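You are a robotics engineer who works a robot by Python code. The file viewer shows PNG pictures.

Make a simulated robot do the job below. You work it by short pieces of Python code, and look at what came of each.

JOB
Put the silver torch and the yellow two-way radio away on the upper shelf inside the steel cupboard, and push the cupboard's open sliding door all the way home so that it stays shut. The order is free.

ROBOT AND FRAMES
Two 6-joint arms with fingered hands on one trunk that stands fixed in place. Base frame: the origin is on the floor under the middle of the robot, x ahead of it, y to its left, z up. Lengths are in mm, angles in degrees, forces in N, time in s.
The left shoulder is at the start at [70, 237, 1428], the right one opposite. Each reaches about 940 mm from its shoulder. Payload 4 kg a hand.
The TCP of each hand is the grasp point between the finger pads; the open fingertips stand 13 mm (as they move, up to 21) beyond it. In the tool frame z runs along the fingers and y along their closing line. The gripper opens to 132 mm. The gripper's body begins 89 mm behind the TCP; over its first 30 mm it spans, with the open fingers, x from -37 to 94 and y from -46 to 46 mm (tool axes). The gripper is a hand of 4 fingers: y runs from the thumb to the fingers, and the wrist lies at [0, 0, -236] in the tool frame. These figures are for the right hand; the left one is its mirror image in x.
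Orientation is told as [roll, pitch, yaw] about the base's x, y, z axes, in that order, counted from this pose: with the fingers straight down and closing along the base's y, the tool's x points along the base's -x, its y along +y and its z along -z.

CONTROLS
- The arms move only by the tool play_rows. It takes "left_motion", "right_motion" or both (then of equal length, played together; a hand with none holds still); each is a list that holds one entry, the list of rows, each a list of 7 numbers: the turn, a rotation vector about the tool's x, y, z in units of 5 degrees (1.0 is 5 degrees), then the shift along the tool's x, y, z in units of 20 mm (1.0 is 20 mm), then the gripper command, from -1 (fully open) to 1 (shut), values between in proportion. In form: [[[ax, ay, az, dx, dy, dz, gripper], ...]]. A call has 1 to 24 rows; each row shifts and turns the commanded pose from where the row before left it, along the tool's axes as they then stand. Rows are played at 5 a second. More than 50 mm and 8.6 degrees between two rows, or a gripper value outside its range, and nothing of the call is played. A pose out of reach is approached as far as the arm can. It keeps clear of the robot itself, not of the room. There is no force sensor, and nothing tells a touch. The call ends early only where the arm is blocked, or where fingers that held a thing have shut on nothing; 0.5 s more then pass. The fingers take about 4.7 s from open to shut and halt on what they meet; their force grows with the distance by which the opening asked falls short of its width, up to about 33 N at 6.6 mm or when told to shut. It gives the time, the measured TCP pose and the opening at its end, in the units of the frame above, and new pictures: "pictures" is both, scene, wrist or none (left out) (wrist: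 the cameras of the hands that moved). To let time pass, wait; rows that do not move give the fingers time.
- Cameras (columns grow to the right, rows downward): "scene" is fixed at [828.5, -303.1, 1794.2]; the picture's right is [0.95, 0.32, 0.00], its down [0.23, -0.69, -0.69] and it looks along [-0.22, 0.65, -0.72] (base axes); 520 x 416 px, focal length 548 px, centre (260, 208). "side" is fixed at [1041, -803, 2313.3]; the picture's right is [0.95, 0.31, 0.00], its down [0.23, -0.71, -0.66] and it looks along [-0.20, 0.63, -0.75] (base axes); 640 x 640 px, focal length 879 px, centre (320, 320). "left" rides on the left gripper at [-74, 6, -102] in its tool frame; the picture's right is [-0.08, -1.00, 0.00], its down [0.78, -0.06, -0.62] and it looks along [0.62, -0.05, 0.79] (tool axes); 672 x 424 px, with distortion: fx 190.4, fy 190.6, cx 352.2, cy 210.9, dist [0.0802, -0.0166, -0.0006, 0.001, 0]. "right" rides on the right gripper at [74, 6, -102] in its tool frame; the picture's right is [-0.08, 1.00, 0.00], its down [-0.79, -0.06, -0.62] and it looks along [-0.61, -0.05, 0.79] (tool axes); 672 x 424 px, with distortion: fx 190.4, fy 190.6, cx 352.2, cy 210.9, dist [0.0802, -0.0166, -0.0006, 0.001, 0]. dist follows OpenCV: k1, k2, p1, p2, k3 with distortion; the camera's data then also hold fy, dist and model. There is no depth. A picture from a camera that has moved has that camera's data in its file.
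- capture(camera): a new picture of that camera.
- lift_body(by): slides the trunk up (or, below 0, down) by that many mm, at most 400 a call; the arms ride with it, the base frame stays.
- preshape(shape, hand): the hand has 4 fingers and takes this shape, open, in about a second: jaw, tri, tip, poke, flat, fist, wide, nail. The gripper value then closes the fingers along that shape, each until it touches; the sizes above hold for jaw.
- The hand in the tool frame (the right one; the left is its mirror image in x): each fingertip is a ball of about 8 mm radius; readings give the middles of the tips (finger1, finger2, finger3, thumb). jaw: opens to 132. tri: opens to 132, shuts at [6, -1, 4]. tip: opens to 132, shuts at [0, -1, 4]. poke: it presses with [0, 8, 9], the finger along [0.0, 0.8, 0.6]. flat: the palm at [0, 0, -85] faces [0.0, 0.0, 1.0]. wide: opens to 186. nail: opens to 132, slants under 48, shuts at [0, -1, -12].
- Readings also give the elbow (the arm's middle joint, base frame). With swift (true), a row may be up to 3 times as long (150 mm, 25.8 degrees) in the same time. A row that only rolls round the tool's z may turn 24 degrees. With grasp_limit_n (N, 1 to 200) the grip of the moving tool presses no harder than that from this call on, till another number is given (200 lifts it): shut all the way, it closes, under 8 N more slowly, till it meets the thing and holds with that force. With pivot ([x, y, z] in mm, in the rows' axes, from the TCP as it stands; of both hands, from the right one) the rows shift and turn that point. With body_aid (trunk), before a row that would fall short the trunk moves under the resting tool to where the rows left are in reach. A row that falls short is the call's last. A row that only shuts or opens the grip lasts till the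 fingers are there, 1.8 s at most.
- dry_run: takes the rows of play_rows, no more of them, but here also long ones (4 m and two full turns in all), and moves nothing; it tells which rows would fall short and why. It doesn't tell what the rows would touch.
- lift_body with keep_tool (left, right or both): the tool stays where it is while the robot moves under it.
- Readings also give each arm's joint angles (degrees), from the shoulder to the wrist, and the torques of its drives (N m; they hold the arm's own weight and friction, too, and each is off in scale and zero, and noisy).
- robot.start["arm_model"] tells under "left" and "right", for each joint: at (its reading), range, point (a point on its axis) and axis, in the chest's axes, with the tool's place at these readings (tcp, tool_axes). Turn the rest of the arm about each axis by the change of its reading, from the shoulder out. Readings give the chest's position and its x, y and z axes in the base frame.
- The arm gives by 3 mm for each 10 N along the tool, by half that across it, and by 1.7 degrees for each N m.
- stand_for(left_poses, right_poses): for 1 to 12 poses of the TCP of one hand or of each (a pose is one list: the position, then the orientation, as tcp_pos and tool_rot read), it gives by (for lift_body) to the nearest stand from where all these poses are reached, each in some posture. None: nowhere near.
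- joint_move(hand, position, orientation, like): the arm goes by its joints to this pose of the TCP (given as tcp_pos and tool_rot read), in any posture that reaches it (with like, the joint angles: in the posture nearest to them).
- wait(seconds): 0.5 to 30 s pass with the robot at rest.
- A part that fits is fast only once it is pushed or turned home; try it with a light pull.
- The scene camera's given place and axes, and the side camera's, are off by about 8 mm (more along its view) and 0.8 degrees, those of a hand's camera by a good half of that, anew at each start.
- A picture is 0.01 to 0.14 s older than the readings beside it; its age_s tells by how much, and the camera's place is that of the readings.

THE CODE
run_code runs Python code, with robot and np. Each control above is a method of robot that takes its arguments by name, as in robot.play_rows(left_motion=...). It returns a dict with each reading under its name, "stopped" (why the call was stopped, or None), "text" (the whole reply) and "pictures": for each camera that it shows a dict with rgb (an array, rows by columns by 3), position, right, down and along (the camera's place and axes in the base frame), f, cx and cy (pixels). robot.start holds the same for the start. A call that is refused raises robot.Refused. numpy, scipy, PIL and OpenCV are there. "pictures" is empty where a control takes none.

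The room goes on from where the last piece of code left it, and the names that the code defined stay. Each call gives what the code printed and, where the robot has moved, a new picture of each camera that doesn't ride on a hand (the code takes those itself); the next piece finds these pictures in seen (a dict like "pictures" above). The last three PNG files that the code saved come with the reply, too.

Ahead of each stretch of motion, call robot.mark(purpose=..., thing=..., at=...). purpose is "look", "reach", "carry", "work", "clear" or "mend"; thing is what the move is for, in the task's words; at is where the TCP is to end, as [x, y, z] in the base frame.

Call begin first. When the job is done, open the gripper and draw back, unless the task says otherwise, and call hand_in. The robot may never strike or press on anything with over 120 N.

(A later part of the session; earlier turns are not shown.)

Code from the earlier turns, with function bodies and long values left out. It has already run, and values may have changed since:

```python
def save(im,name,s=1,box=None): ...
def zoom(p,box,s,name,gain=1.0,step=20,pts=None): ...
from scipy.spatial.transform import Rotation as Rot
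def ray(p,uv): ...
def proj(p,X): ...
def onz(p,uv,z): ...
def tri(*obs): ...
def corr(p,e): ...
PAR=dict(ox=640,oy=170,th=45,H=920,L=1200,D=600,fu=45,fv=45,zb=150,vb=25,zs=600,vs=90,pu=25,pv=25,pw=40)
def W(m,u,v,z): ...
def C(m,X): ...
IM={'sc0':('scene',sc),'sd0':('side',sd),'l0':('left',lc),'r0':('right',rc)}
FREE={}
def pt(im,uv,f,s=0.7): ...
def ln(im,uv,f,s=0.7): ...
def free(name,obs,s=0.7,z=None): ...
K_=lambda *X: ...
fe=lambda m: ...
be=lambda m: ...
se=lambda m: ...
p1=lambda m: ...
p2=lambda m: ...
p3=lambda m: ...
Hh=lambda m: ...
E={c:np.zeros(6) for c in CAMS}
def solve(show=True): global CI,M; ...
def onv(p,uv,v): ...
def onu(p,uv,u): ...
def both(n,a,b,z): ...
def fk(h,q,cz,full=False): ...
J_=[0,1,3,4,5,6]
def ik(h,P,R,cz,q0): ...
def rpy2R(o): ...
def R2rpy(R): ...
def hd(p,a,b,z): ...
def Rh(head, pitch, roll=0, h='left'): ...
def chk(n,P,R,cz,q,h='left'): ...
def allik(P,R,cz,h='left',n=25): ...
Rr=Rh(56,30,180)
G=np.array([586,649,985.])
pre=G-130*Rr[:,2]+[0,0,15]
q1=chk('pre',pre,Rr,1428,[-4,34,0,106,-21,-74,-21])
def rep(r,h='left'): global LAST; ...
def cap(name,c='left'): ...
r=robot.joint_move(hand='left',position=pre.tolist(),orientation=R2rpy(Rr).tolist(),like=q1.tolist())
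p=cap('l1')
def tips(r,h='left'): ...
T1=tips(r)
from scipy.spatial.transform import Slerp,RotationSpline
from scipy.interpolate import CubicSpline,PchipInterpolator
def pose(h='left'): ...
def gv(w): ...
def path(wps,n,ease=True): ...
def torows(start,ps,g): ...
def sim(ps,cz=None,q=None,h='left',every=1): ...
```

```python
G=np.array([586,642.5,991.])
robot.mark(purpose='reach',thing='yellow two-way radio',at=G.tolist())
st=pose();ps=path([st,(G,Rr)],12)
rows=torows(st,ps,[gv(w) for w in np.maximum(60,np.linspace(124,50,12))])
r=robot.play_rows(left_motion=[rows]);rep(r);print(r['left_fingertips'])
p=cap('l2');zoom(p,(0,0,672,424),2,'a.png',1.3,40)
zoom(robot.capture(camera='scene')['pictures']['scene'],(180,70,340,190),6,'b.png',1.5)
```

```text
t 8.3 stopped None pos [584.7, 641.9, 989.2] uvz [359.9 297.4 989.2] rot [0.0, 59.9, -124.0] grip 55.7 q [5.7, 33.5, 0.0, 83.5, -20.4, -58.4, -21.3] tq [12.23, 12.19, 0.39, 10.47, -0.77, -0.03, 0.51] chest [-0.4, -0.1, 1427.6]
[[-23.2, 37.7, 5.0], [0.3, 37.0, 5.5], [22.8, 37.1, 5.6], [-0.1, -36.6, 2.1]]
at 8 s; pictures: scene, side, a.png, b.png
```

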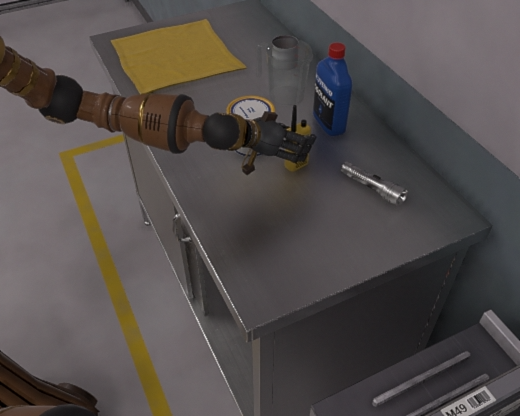

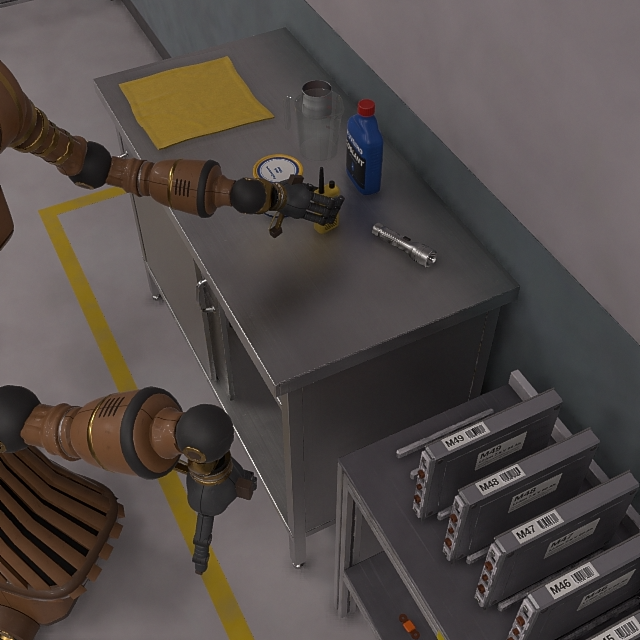

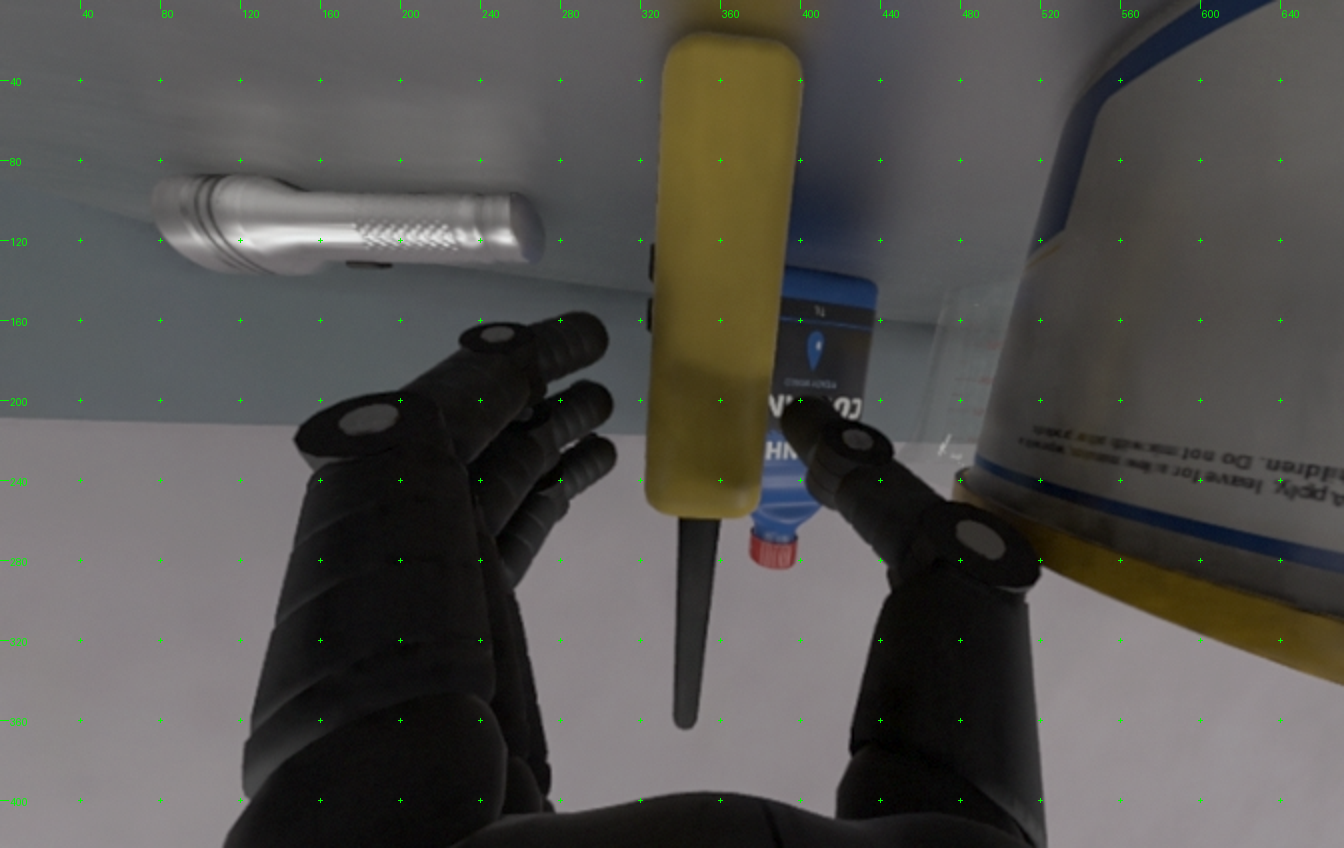

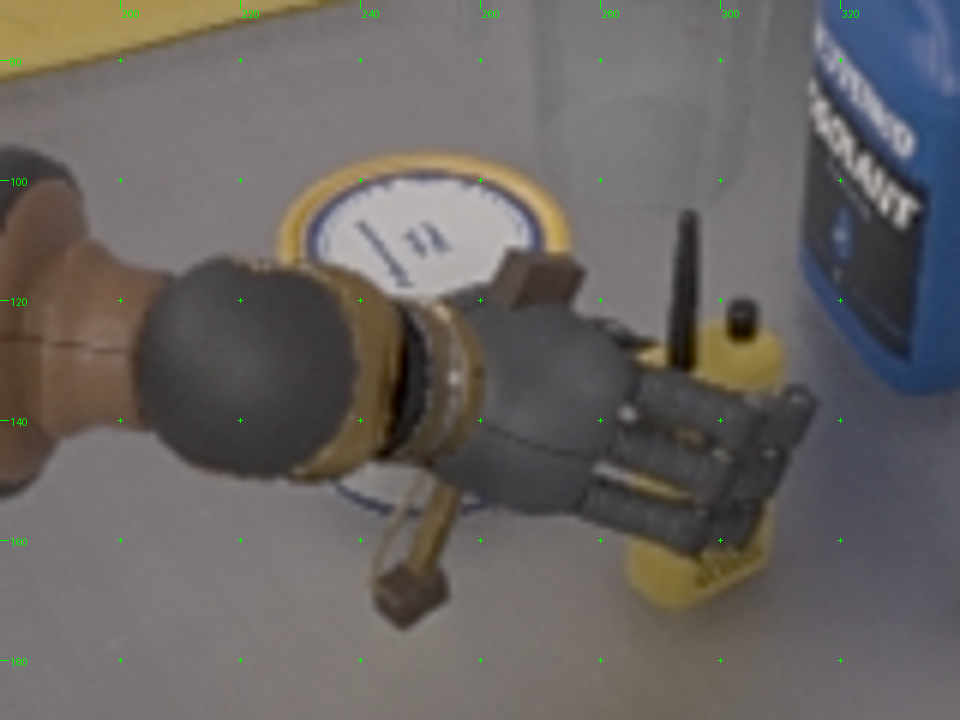

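```python
st=pose();rows=torows(st,[(st[0]+[0,0,3],st[1])]*2,[gv(48),1])+[[0,0,0,0,0,0,1]]
r=robot.play_rows(left_motion=[rows],grasp_limit_n=20);rep(r);print(r['left_fingertips'])
GR=pose()
p=cap('l3');zoom(p,(0,0,672,424),2,'a.png',1.3,40)
zoom(IM['l2'][1],(60,60,300,160),5,'b.png',1.3,10)
```

```text
t 10.9 stopped None pos [583.9, 643.2, 992.1] uvz [361.4 297.7 992.1] rot [0.1, 59.8, -123.9] grip 30.2 q [5.4, 33.9, 0.0, 84.2, -19.9, -58.8, -21.3] tq [12.39, 12.59, 0.35, 10.48, -0.94, -0.07, 0.48] chest [-0.1, -0.1, 1427.6]
[[-22.9, 23.3, 4.9], [-0.5, 22.5, 4.3], [22.8, 22.2, 4.6], [0.6, -23.4, 3.4]]
at 11 s; pictures: scene, side, a.png, b.png
```

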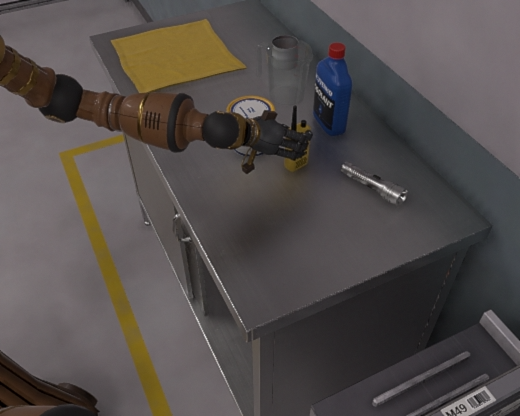

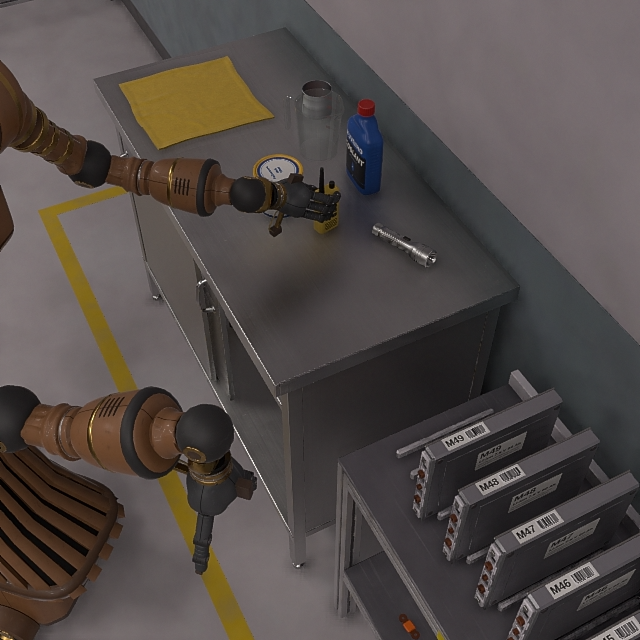

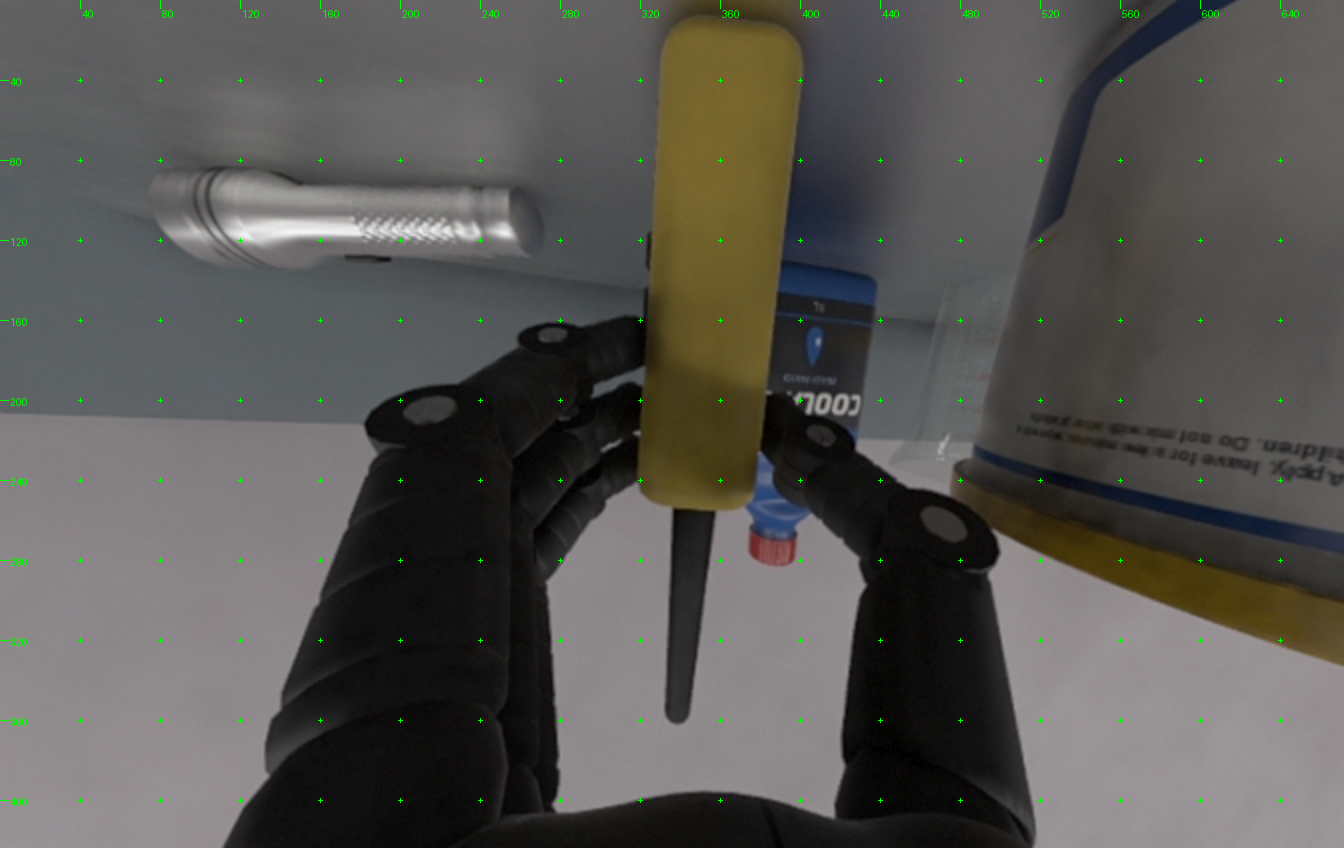

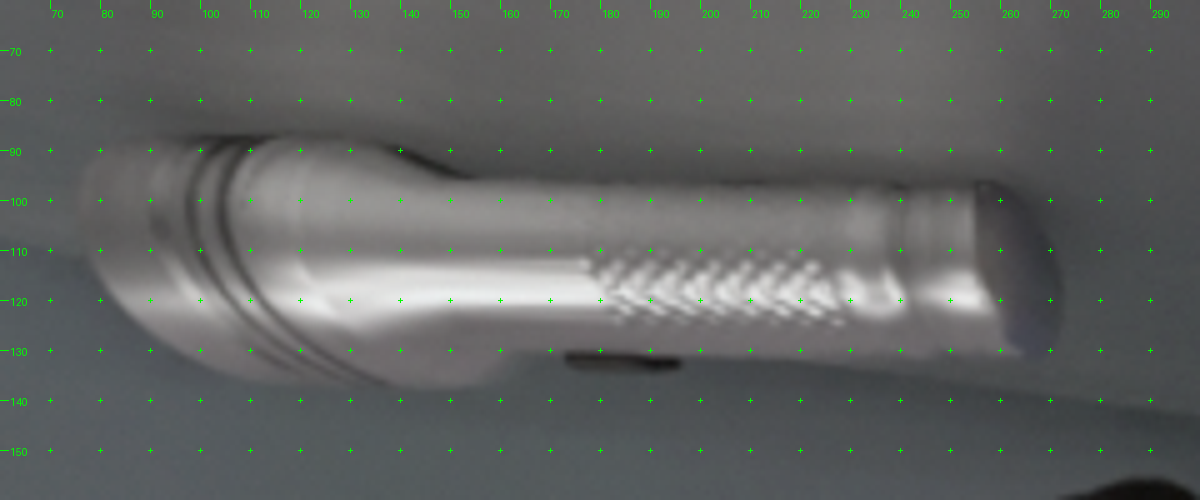

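```python
pt('l2',(342.5,361),FREE['ant'],1.5);pt('l2',(386,282),FREE['cap'],1);pt('l2',(263.5,113.5),FREE['tail']);pt('l2',(184.8,133),FREE['sw'],1)
solve()
st=pose()
wps=[st,(st[0]+[-6,-12,28],Rh(55,30)),(W(M,315,110,1035),Rh(42,30)),(W(M,280,-80,1020),Rh(22,30))]
ps=path(wps,18);sim(ps,every=3)
rows=torows(st,ps,1);print(robot.dry_run(left_motion=[rows])['text'])
```

```text
{'scene': [-0.3, -0.58, -0.2, -4.48, 4.48, -13.22], 'side': [-0.49, -0.04, 0.1, 0.32, 3.81, 10.5], 'left': [-0.16, 0.08, -0.21, -2.29, -1.34, 4.81], 'right': [-0.1, -0.16, 0.17, -0.39, 0.89, 3.67]}
ox=627.9±1.4, oy=177.0±1.3, th=44.9±0.1, H=899.2±1.5, L=1197.5±2.5, D=593.8±1.8, fu=28.5±3.2, fv=43.3±3.3, zb=160.6±20.4, vb=25.0±1.0, zs=546.2±17.7, vs=88.5±6.5, pu=25.3±7.1, pv=37.2±3.5, pw=35.3±1.0
cart [768.8 155.  729.9] uvz [-115.    84.3  729.9]
lid [450.7 703.6 990.9] uvz [498.3 246.  990.9]
c1 [ 325.  1012.2  901.2] uvz [805.6 374.7 901.2]
c2 [ 90.4 792.3 901.2] uvz [815.3  53.3 901.2]
c3 [-135.8 1021.8  901.2] uvz [1137.6   55.   901.2]
ant [ 579.4  631.  1086.2] uvz [ 356.   286.  1086.2]
cap [ 622.7  823.7 1129.4] uvz [ 462.   452.7 1129.4]
antb [ 579.4  630.6 1018.7] uvz [ 355.6  285.7 1018.7]
tail [700.2 658.  918.9] uvz [289.8 390.6 918.9]
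sw [781.4 627.7 939.1] uvz [211.1 426.7 939.1]
head [846.6 586.3 929.1] uvz [135.8 443.7 929.1]
rms 0.4120796457331059
0 tcp [361.4 297.8 992.1] q [  6.  34.  84. -20. -59. -18.] e0 wr [ 322.2   97.4 1111.1] [469.6 474. ] elb [ 535.4 -170.3 1134.7] [129.5 436.2]
3 tcp [361.2 297.3 994.5] q [  5.  34.  84. -19. -59.  25.] e0 wr [ 322.9   97.2 1114.3] [468.9 474.4] elb [ 537.5 -169.6 1135.8] [128.5 438.1]
6 tcp [ 360.5  295.  1001.6] q [  5.  35.  86. -18. -60.  74.] e0 wr [ 323.6   94.7 1121.5] [466.7 473.1] elb [ 542.1 -169.2 1137.8] [125.5 441.7]
9 tcp [ 358.9  290.2 1012. ] q [  4.  36.  89. -17. -61. 124.] e0 wr [ 322.9   89.2 1130.9] [463.3 468.7] elb [ 547.8 -169.7 1139.6] [121.2 445.3]
12 tcp [ 343.8  232.2 1027.3] q [ -5.  38. 102. -16. -65. 158.] e0 wr [ 327.8   28.2 1145.4] [416.6 429.1] elb [ 587.8 -195.5 1142.6] [ 74.6 455.5]
15 tcp [ 289.6  -21.2 1028.3] q [-36.  14. 135. -31. -53. 140.] e0 wr [ 347.9 -217.4 1146.4] [228.4 270.1] elb [ 624.5 -419.5 1128.5] [-110.   323.5]
17 tcp [ 280.  -80. 1020.] q [-44.   2. 138. -31. -40. 129.] e0 wr [ 359.5 -268.6 1138.1] [183.9 242.2] elb [ 608.5 -504.3 1150.3] [-158.7  252.3]
every row is in reach
left fingertips at the last pose, as now bent (base frame): [[381.0, 345.0, 1038.0], [370.0, 341.0, 1018.0], [360.0, 336.0, 998.0], [386.0, 298.0, 1019.0]]
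at 11 s; pictures: scene, side
```

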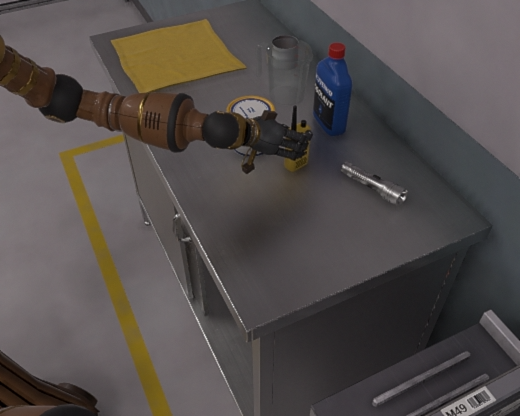

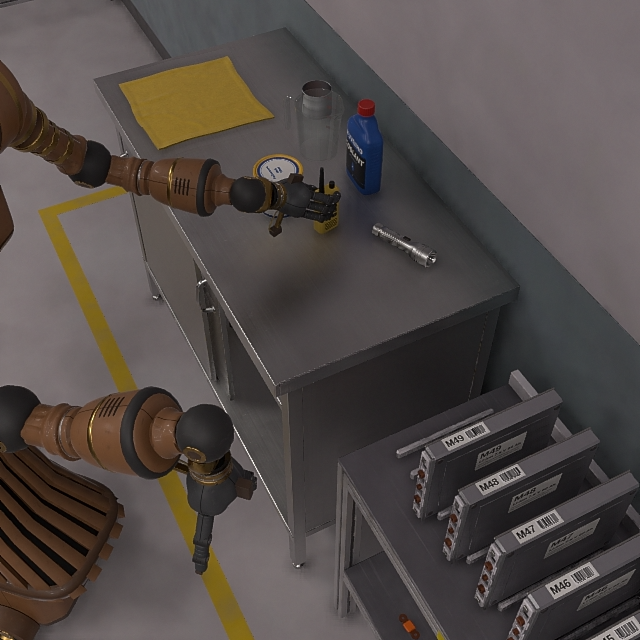

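```python
def Rz(a): return Rot.from_euler('z',a,degrees=True).as_matrix()
RR=lambda h:Rz(h-56)@GR[1]
st=pose()
wps=[st,(st[0]+[-4,-10,28],RR(55.5)),(W(M,315,110,1035),RR(42)),(W(M,270,-80,1015),RR(20))]
ps=path(wps,18);sim(ps,every=3)
rows=torows(st,ps,1);print(robot.dry_run(left_motion=[rows])['text']);print(np.array(rows))
```

```text
0 tcp [360.7 296.3 998.6] q [  5.  34.  85. -19. -59. -22.] e0 wr [ 321.8   95.8 1117.5] [468.8 472.6] elb [ 538.2 -169.7 1136. ] [127.9 438.6]
3 tcp [ 347.2  254.3 1027.6] q [ -1.  37.  98. -16. -65. -23.] e0 wr [ 322.2   51.7 1146.5] [437.2 441.7] elb [ 571.3 -184.1 1140.8] [ 94.3 451.8]
6 tcp [ 327.7  167.  1034. ] q [-13.  35. 114. -19. -68. -23.] e0 wr [ 323.9  -37.2 1152.9] [373.  380.2] elb [ 606.7 -230.7 1135.9] [ 36.4 444.1]
9 tcp [ 308.9   84.4 1034.7] q [-22.  29. 125. -24. -66. -27.] e0 wr [ 329.5 -118.8 1153.6] [311.3 326.6] elb [ 622.8 -294.5 1126. ] [-20.2 410.4]
12 tcp [ 291.4   10.3 1029.7] q [-32.  20. 133. -28. -58. -36.] e0 wr [ 341.6 -187.6 1148.6] [254.  286.6] elb [ 627.3 -375.8 1123.9] [-81.  356.3]
15 tcp [ 274.4  -61.3 1018.9] q [-41.   6. 136. -30. -44. -49.] e0 wr [ 353.1 -249.8 1137.8] [201.8 250.9] elb [ 611.8 -475.1 1138.4] [-140.4  275.1]
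17 tcp [ 270.  -80. 1015.] q [-43.   2. 137. -29. -39. -54.] e0 wr [ 356.  -265.2 1133.9] [188.8 242.1] elb [ 604.6 -501.3 1146.4] [-153.9  251.6]
every row is in reach
left fingertips at the last pose, as now bent (base frame): [[383.0, 287.0, 993.0], [394.0, 291.0, 1013.0], [405.0, 296.0, 1033.0], [377.0, 333.0, 1014.0]]
[[-0.  -0.   0.   0.2  0.  -0.2  1. ]
 [-0.1 -0.   0.   0.6  0.1 -0.7  1. ]
 [-0.3 -0.   0.2 -0.1  0.1 -0.8  1. ]
 [-0.3 -0.   0.2 -0.4  0.1 -1.1  1. ]
 [-0.3 -0.   0.2 -0.6  0.1 -1.3  1. ]
 [-0.3 -0.   0.2 -0.7  0.2 -1.4  1. ]
 [-0.3 -0.   0.2 -0.7  0.2 -1.4  1. ]
 [-0.3 -0.   0.2 -0.7  0.3 -1.3  1. ]
 [-0.3 -0.   0.2 -0.7  0.3 -1.2  1. ]
 [-0.5 -0.   0.3 -0.6  0.4 -1.1  1. ]
 [-0.5 -0.   0.3 -0.7  0.4 -1.   1. ]
 [-0.5 -0.   0.3 -0.7  0.5 -1.   1. ]
 [-0.5 -0.   0.3 -0.7  0.5 -0.9  1. ]
 [-0.5 -0.   0.3 -0.7  0.6 -0.9  1. ]
 [-0.5 -0.   0.3 -0.7  0.6 -0.8  1. ]
 [-0.5 -0.   0.3 -0.7  0.7 -0.8  1. ]
 [-0.3 -0.   0.2 -0.4  0.4 -0.4  1. ]
 [-0.1 -0.   0.1 -0.1  0.1 -0.1  1. ]]
at 11 s; pictures: scene, side
```

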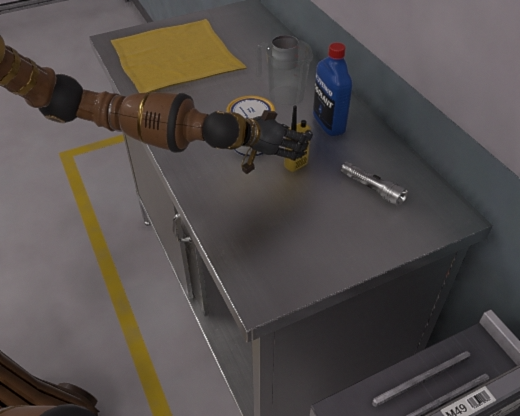

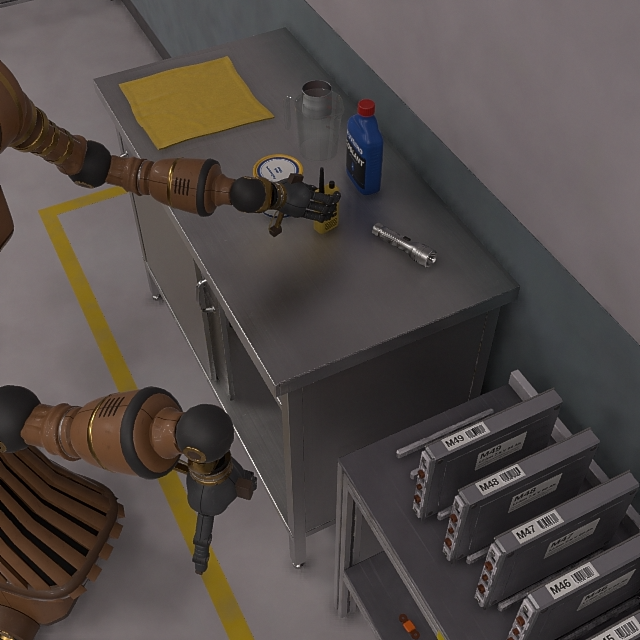

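```python
robot.mark(purpose='carry',thing='yellow two-way radio',at=W(M,300,200,640).tolist())
r=robot.play_rows(left_motion=[rows]);rep(r)
p=cap('l4');zoom(p,(0,0,672,424),2,'a.png',1.5,40)
```

```text
t 14.9 stopped None pos [383.3, 310.8, 1014.5] uvz [ 267.5  -78.9 1014.5] rot [0.5, 60.1, -159.5] grip 29.8 q [-43.4, 1.7, 0.0, 136.5, -28.8, -38.8, -54.5] tq [-1.59, -0.6, 0.2, 13.26, -0.5, 0.73, 0.44] chest [-0.1, 0.2, 1427.7]
at 15 s; pictures: scene, side, a.png
```

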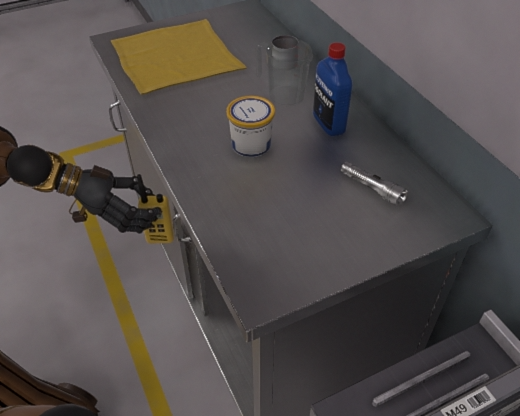

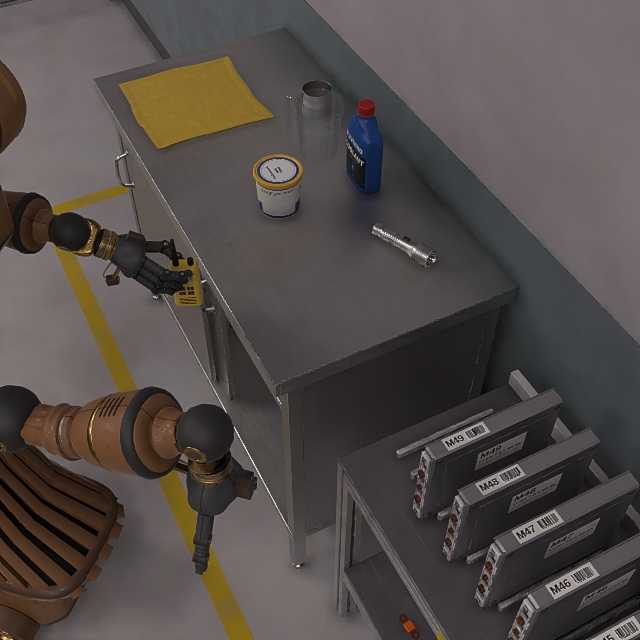

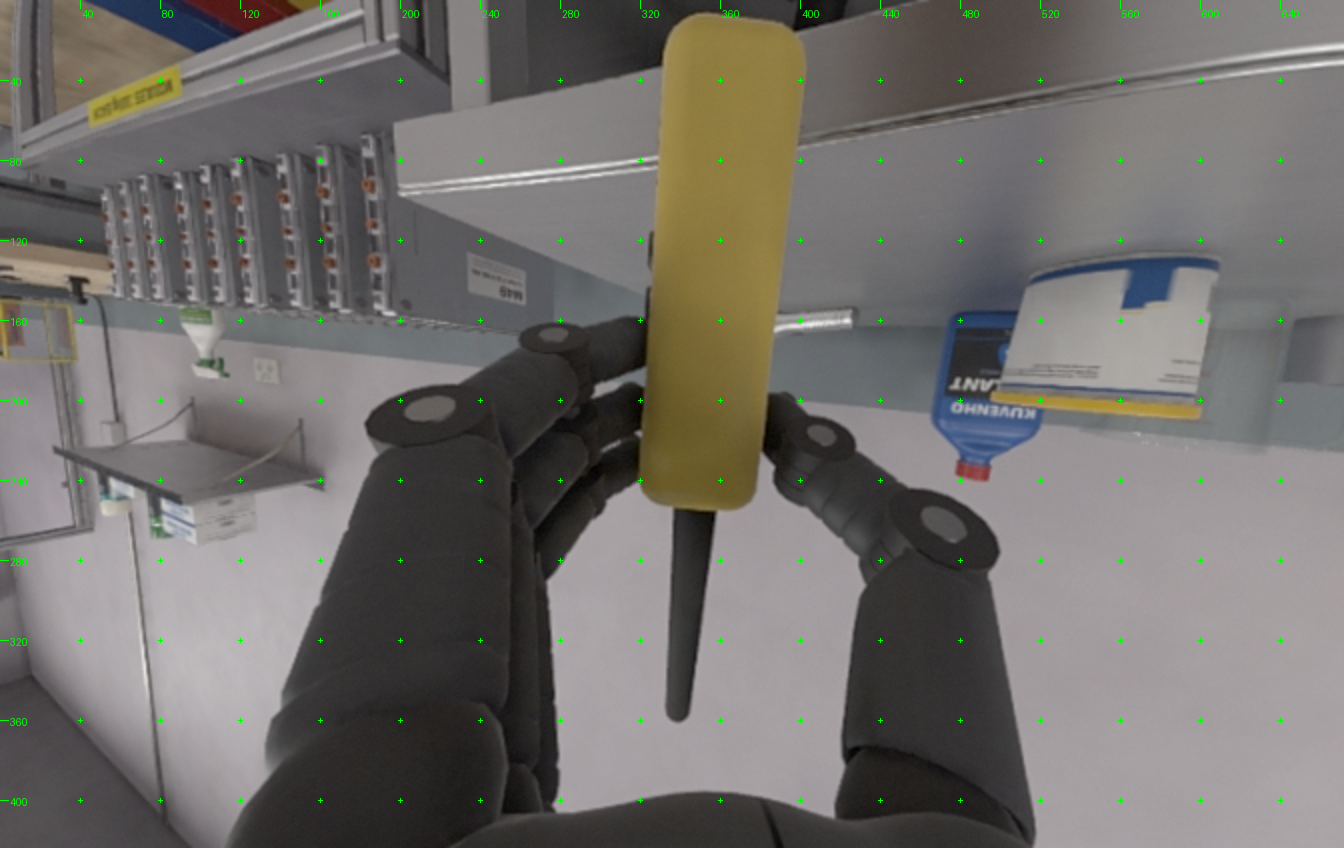

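```python
r=robot.lift_body(by=-325);rep(r)
p=cap('l5');zoom(p,(0,0,672,424),2,'a.png',1.5,40)
p=cap('r5','right');zoom(p,(0,0,672,424),2,'b.png',1.5,40)
```

```text
t 19.1 stopped None pos [383.1, 310.3, 692.1] uvz [267.2 -79.4 692.1] rot [0.5, 60.1, -159.4] grip 29.5 q [-43.3, 1.6, 0.0, 136.7, -28.7, -38.9, -54.7] tq [-1.51, -0.92, 0.33, 12.81, -0.71, 0.94, 0.55] chest [1.1, 0.3, 1102.9]
at 19 s; pictures: scene, side, a.png, b.png
```

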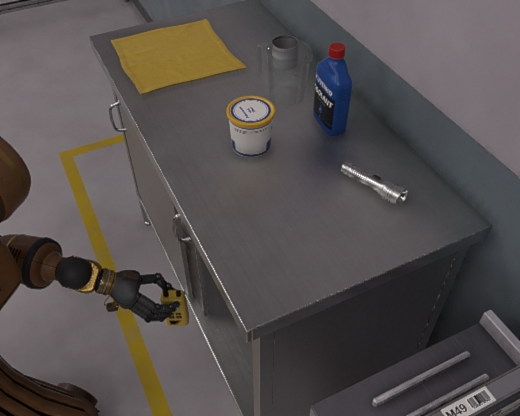

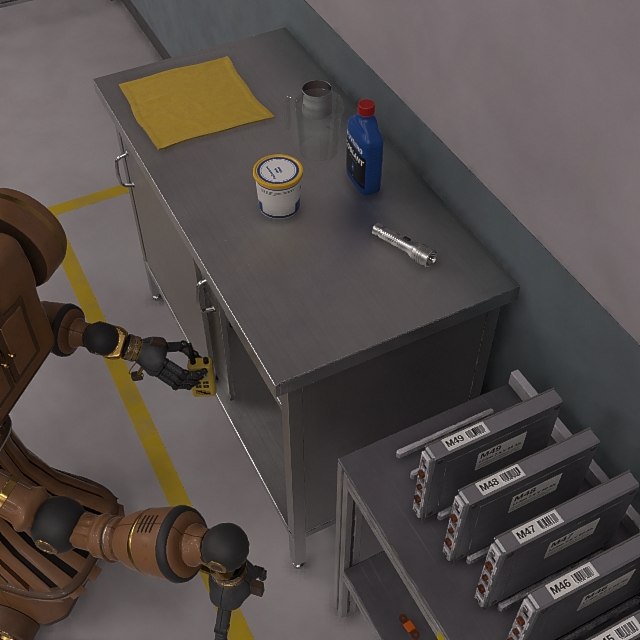

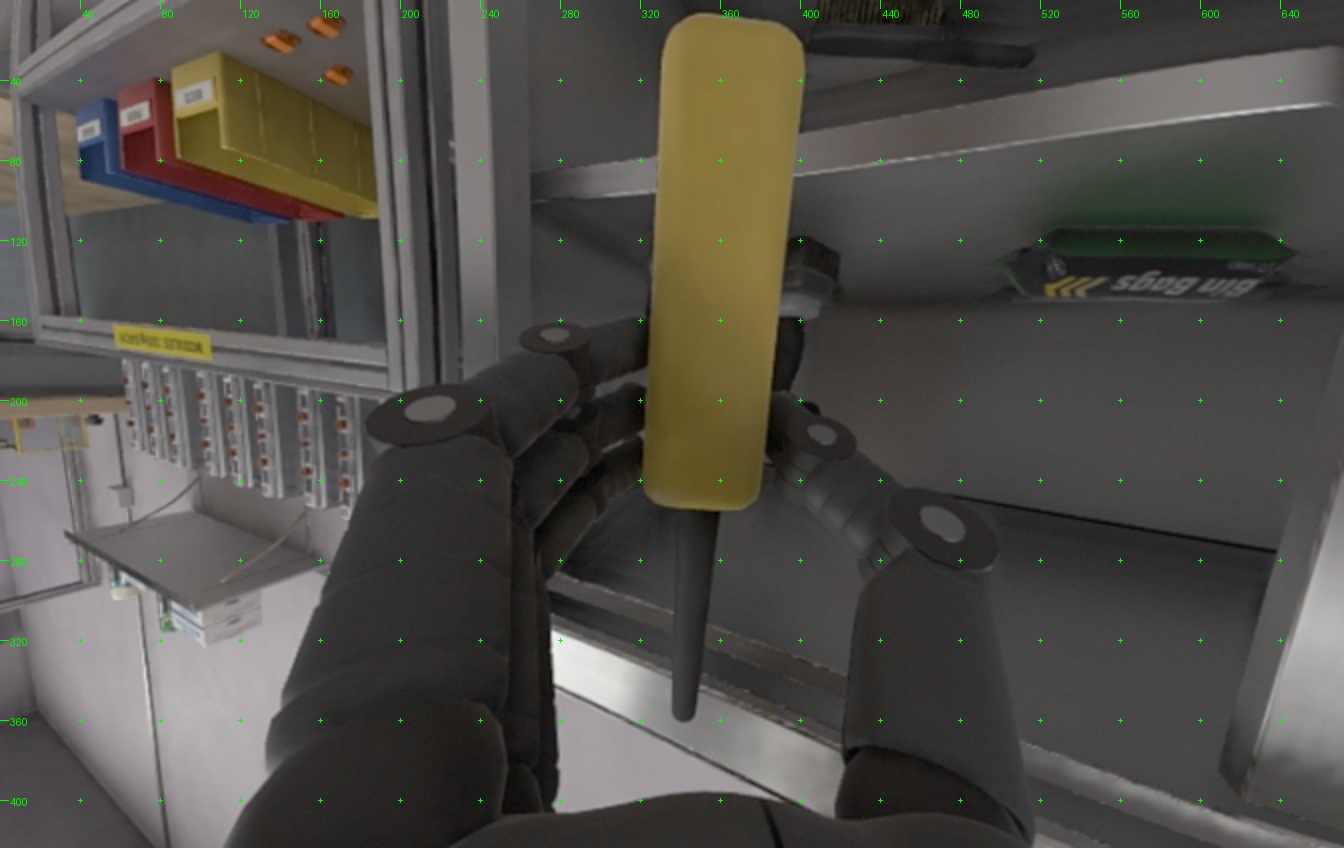

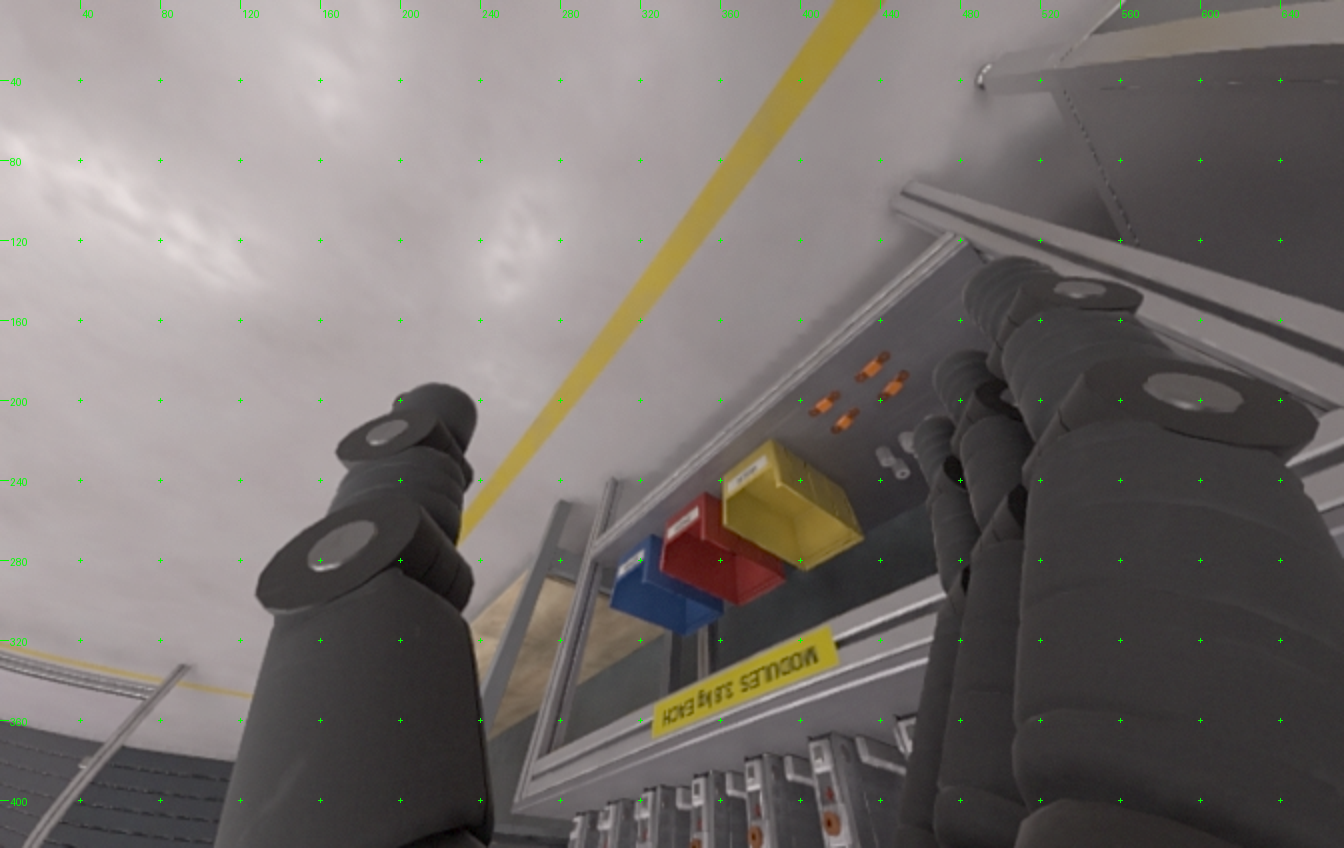

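```python
zoom(IM['l5'][1],(200,0,440,220),5,'a.png',2,10)
zoom(IM['l5'][1],(432,0,672,220),5,'b.png',2,10)
zoom(IM['l5'][1],(260,220,672,424),3,'c.png',2,20)
```

```text
at 19 s; pictures: a.png, b.png, c.png
```

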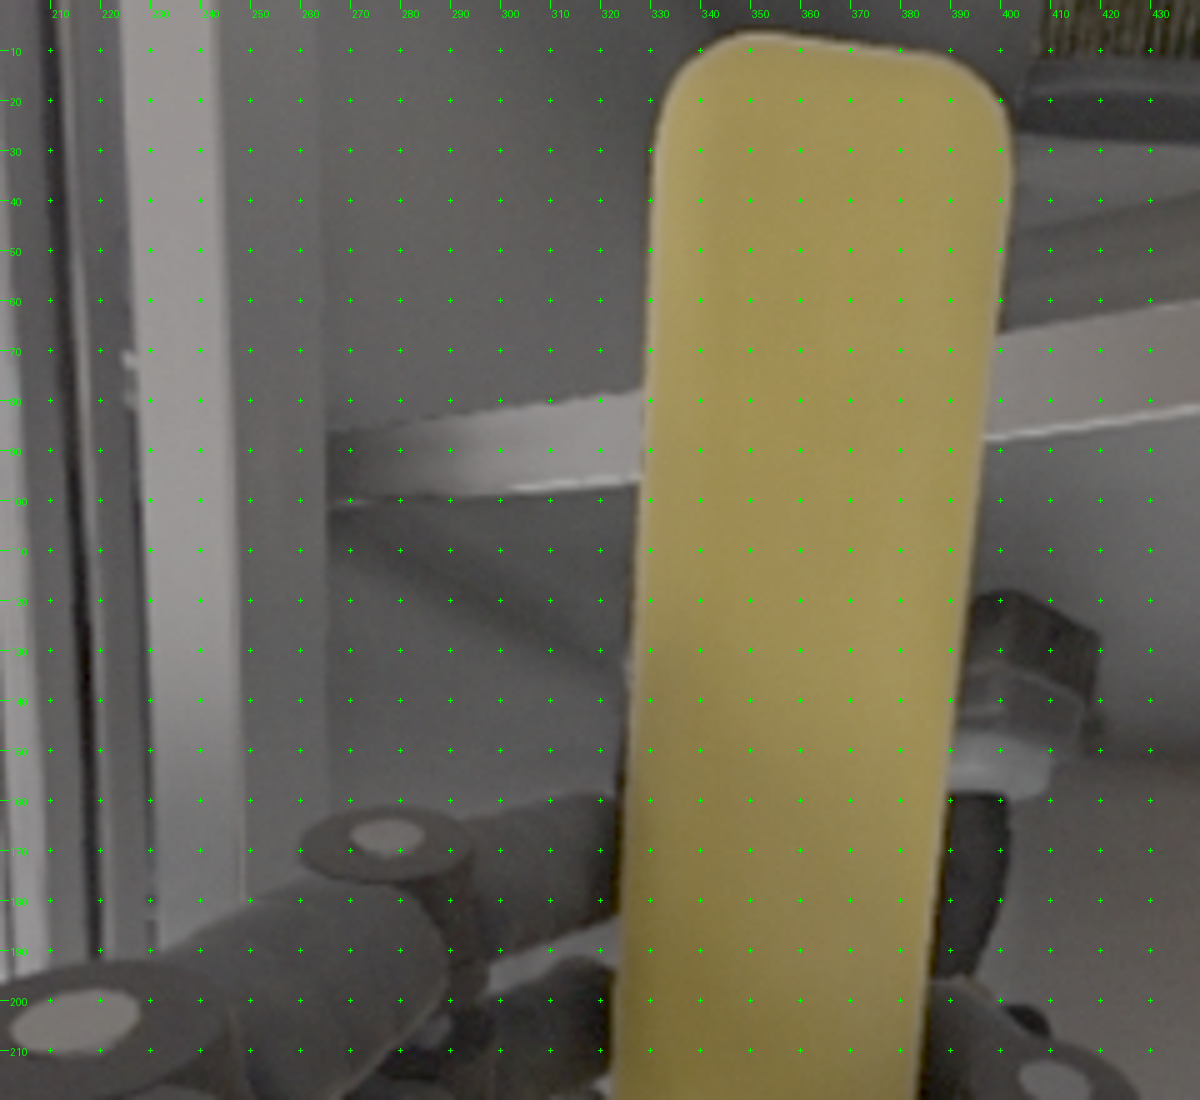

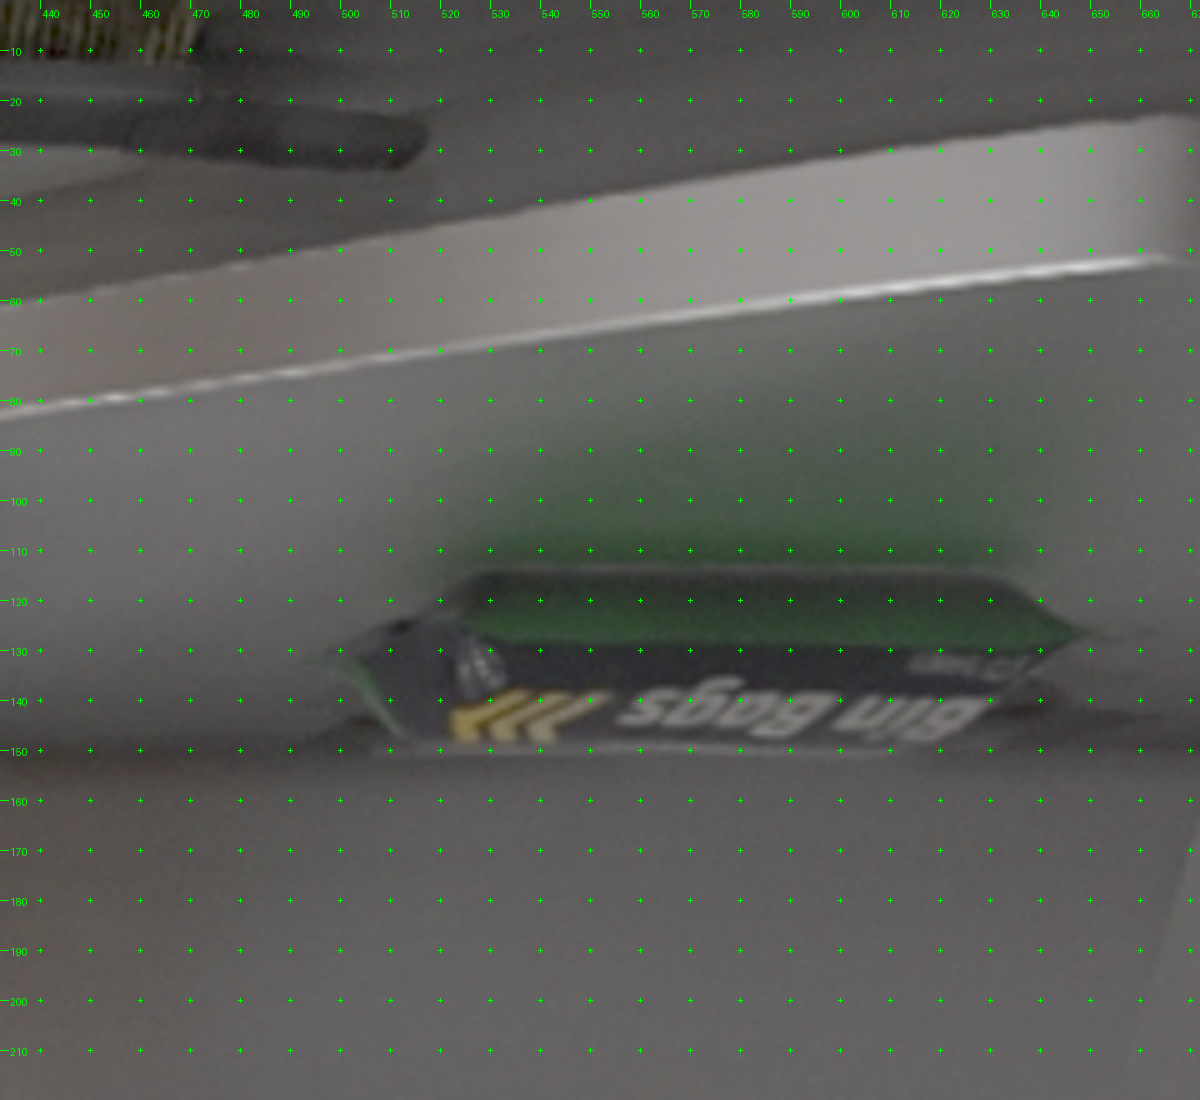

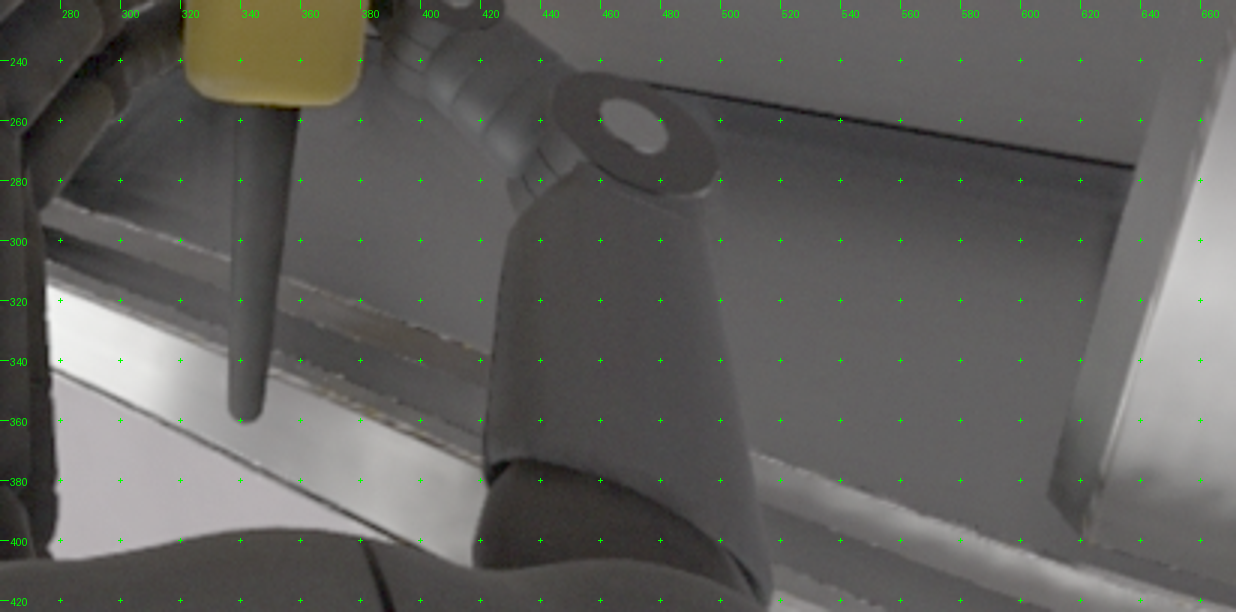

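```python
for uv in [(267,100.7),(320,96.5),(400,87.5),(460,79),(540,67),(600,58.7),(660,52)]: ln('l5',uv,se,0.7)
for uv in [(224.3,5),(227.7,100),(231.5,185)]: ln('l5',uv,p1,1)
for uv in [(243,5),(247.3,100),(249,175)]: ln('l5',uv,p2,1)
p4=lambda m:(W(m,m['pu']+m['pw'],m['pv']+m['pw'],0),W(m,m['pu']+m['pw'],m['pv']+m['pw'],900))
for uv in [(264.3,10),(265.3,100),(265.7,160)]: ln('l5',uv,p4,1)
for uv in [(280,344),(340,373),(390,398)]: ln('l5',uv,fe,1)
for uv in [(205,97.5),(320,85),(405,73),(540,50),(665,33)]: ln('l4',uv,fe,2)
pt('l4',(198.5,98),lambda m:W(m,0,0,m['H']),1.5)
PAR['za']=860;ae=lambda m:(W(m,0,0,m['za']),W(m,1000,0,m['za']))
pt('l4',(196.5,61.5),lambda m:W(m,0,0,m['za']),1);ln('l4',(330,33),ae,1);ln('l4',(440,7.5),ae,1)
for uv in [(280,316.5),(360,351),(420,376.5)]: ln('l5',uv,ae,1)
pt('l4',(486,239),FREE['cap'],1)
pt('r5',(490,39),lambda m:W(m,m['fu'],m['fv'],0),1.5);ln('r5',(561,0),be,1);ln('r5',(528,33),be,1)
PAR.update(du=525,dv=63)
de=lambda m:(W(m,m['du'],m['dv'],0),W(m,m['du'],m['dv'],900))
for uv in [(670,245),(648,310),(625,388)]: ln('l5',uv,de,1.5)
ln('sc0',(204.5,315),de,1);ln('sd0',(229.5,399),de,1)
solve()
L5=CI['l5']
for n,uv in dict(bagR=(526,113),bagL=(630,114),drill1=(402,118),drill2=(420,127),back=(460,149),side=(320,132),hid1=(328,96),hid2=(397,88)).items(): print(n,C(M,onz(L5,uv,M['zs'])))
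print('cam',C(M,L5['position']))
print('door top',onv(L5,(623,398),M['dv']),'door back edge',onu(L5,(640,270),M['du']),'shelf lower',onv(L5,(540,41.5),M['vs']))
for uv in [(400,331),(400,342),(400,361)]: print([onv(L5,uv,v) for v in (M['pv'],60)])
print('ceil',onv(L5,(560,263),560),onz(L5,(560,263),M['za']))
```

```text
{'scene': [-0.33, -0.6, -0.21, -3.97, 4.11, -14.58], 'side': [-0.5, -0.01, 0.07, -0.37, 3.68, 9.92], 'left': [-0.39, 0.1, -0.24, -0.92, -3.83, 5.12], 'right': [-0.12, -0.2, 0.3, 0.56, 2.53, 7.68]}
ox=628.7±1.2, oy=176.2±1.1, th=44.9±0.1, H=900.1±1.2, L=1196.9±2.5, D=593.7±1.6, fu=26.6±2.8, fv=44.5±3.0, zb=199.1±5.9, vb=25.0±1.0, zs=546.2±1.8, vs=90.2±2.9, pu=12.3±1.3, pv=30.5±0.9, pw=34.7±0.6, za=859.2±1.3, du=483.8±3.1, dv=52.1±3.5
cart [770.7 150.  736.9] uvz [-118.8   82.   736.9]
lid [451.8 698.7 992.9] uvz [495.  243.5 992.9]
c1 [ 325.5 1010.9  902.1] uvz [805.2 374.4 902.1]
c2 [ 91.1 790.9 902.1] uvz [814.9  53.1 902.1]
c3 [-135.  1020.2  902.1] uvz [1136.9   54.8  902.1]
ant [ 578.8  632.6 1084.8] uvz [ 358.5  286.8 1084.8]
cap [ 622.   826.  1128.4] uvz [ 465.   453.9 1128.4]
antb [ 579.   632.4 1017. ] uvz [ 358.2  286.8 1017. ]
tail [700.2 659.8 917.2] uvz [292.1 392.  917.2]
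sw [781.4 629.4 937.6] uvz [213.2 428.  937.6]
head [846.7 588.2 927.8] uvz [137.9 445.2 927.8]
rms 0.49575828606663636
bagR [429.6 230.6 546.2]
bagL [561.3 269.7 546.2]
drill1 [240.7 207.  546.2]
drill2 [269.6 270.8 546.2]
back [373.2 531.1 546.2]
side [ 12.1 280.4 546.2]
hid1 [144.7  91.3 546.2]
hid2 [250.2  91.2 546.2]
cam [ 312.5 -190.3  674. ]
door top [484.5  52.1 845.7] door back edge [483.8  68.6 733.1] shelf lower [388.3  90.2 522.7]
[array([296.4,  30.5, 844.6]), array([294.3,  60. , 867.4])]
[array([297.6,  30.5, 858.1]), array([295.6,  60. , 882.7])]
[array([299.7,  30.5, 881.4]), array([298. ,  60. , 909.2])]
ceil [665.4 560.  862.9] [ 550.1 1027.6  859.2]
at 19 s; pictures: none, as the robot has not moved
```

```python
robot.mark(purpose='carry',thing='yellow two-way radio',at=W(M,165,158,639).tolist())
st=pose()
ps=path([st,(W(M,170,20,672),RR(17))],8);sim(ps,every=3)
rows=torows(st,ps,1);t=robot.dry_run(left_motion=[rows])['text'];print(t)
if t.startswith('every'):
    r=robot.play_rows(left_motion=[rows]);rep(r)
    p=cap('l6');zoom(p,(0,0,672,424),2,'a.png',1.8,40)
    zoom(p,(200,0,440,220),5,'b.png',2,10);zoom(p,(432,0,672,220),5,'c.png',2,10)
```

```text
0 tcp [264.8 -75.8 691.4] q [-42.   2. 136. -28. -40. -55.] e0 wr [ 351.4 -261.4  809.2] [195.5 240.6] elb [ 598.2 -499.5  816.5] [-147.4  247.4]
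3 tcp [219.2 -29.7 682. ] q [-30.   3. 129. -23. -44. -60.] e0 wr [ 310.2 -212.8  800.4] [259.  245.7] elb [ 559.1 -447.8  778.1] [-83.1 256.1]
6 tcp [173.5  16.5 672.7] q [-19.   4. 121. -20. -45. -63.] e0 wr [ 268.9 -164.2  791.6] [322.6 250.8] elb [ 516.5 -398.7  755.2] [-18.3 260.6]
7 tcp [170.  20. 672.] q [-18.   4. 120. -19. -45. -63.] e0 wr [ 265.7 -160.4  790.9] [327.5 251.2] elb [ 513.2 -395.1  754. ] [-13.4 260.8]
every row is in reach
left fingertips at the last pose, as now bent (base frame): [[522.0, 288.0, 647.0], [533.0, 292.0, 667.0], [544.0, 295.0, 687.0], [518.0, 335.0, 667.0]]
t 21.0 stopped None pos [522.4, 311.6, 668.5] uvz [170.9  20.3 668.5] rot [-0.7, 59.7, -163.2] grip 29.5 q [-18.6, 3.4, 0.0, 119.7, -20.4, -45.3, -63.3] tq [6.34, -0.33, 0.38, 13.07, -0.48, 0.95, 0.47] chest [1.1, 0.1, 1103.2]
at 21 s; pictures: scene, side, a.png, b.png, c.png
```

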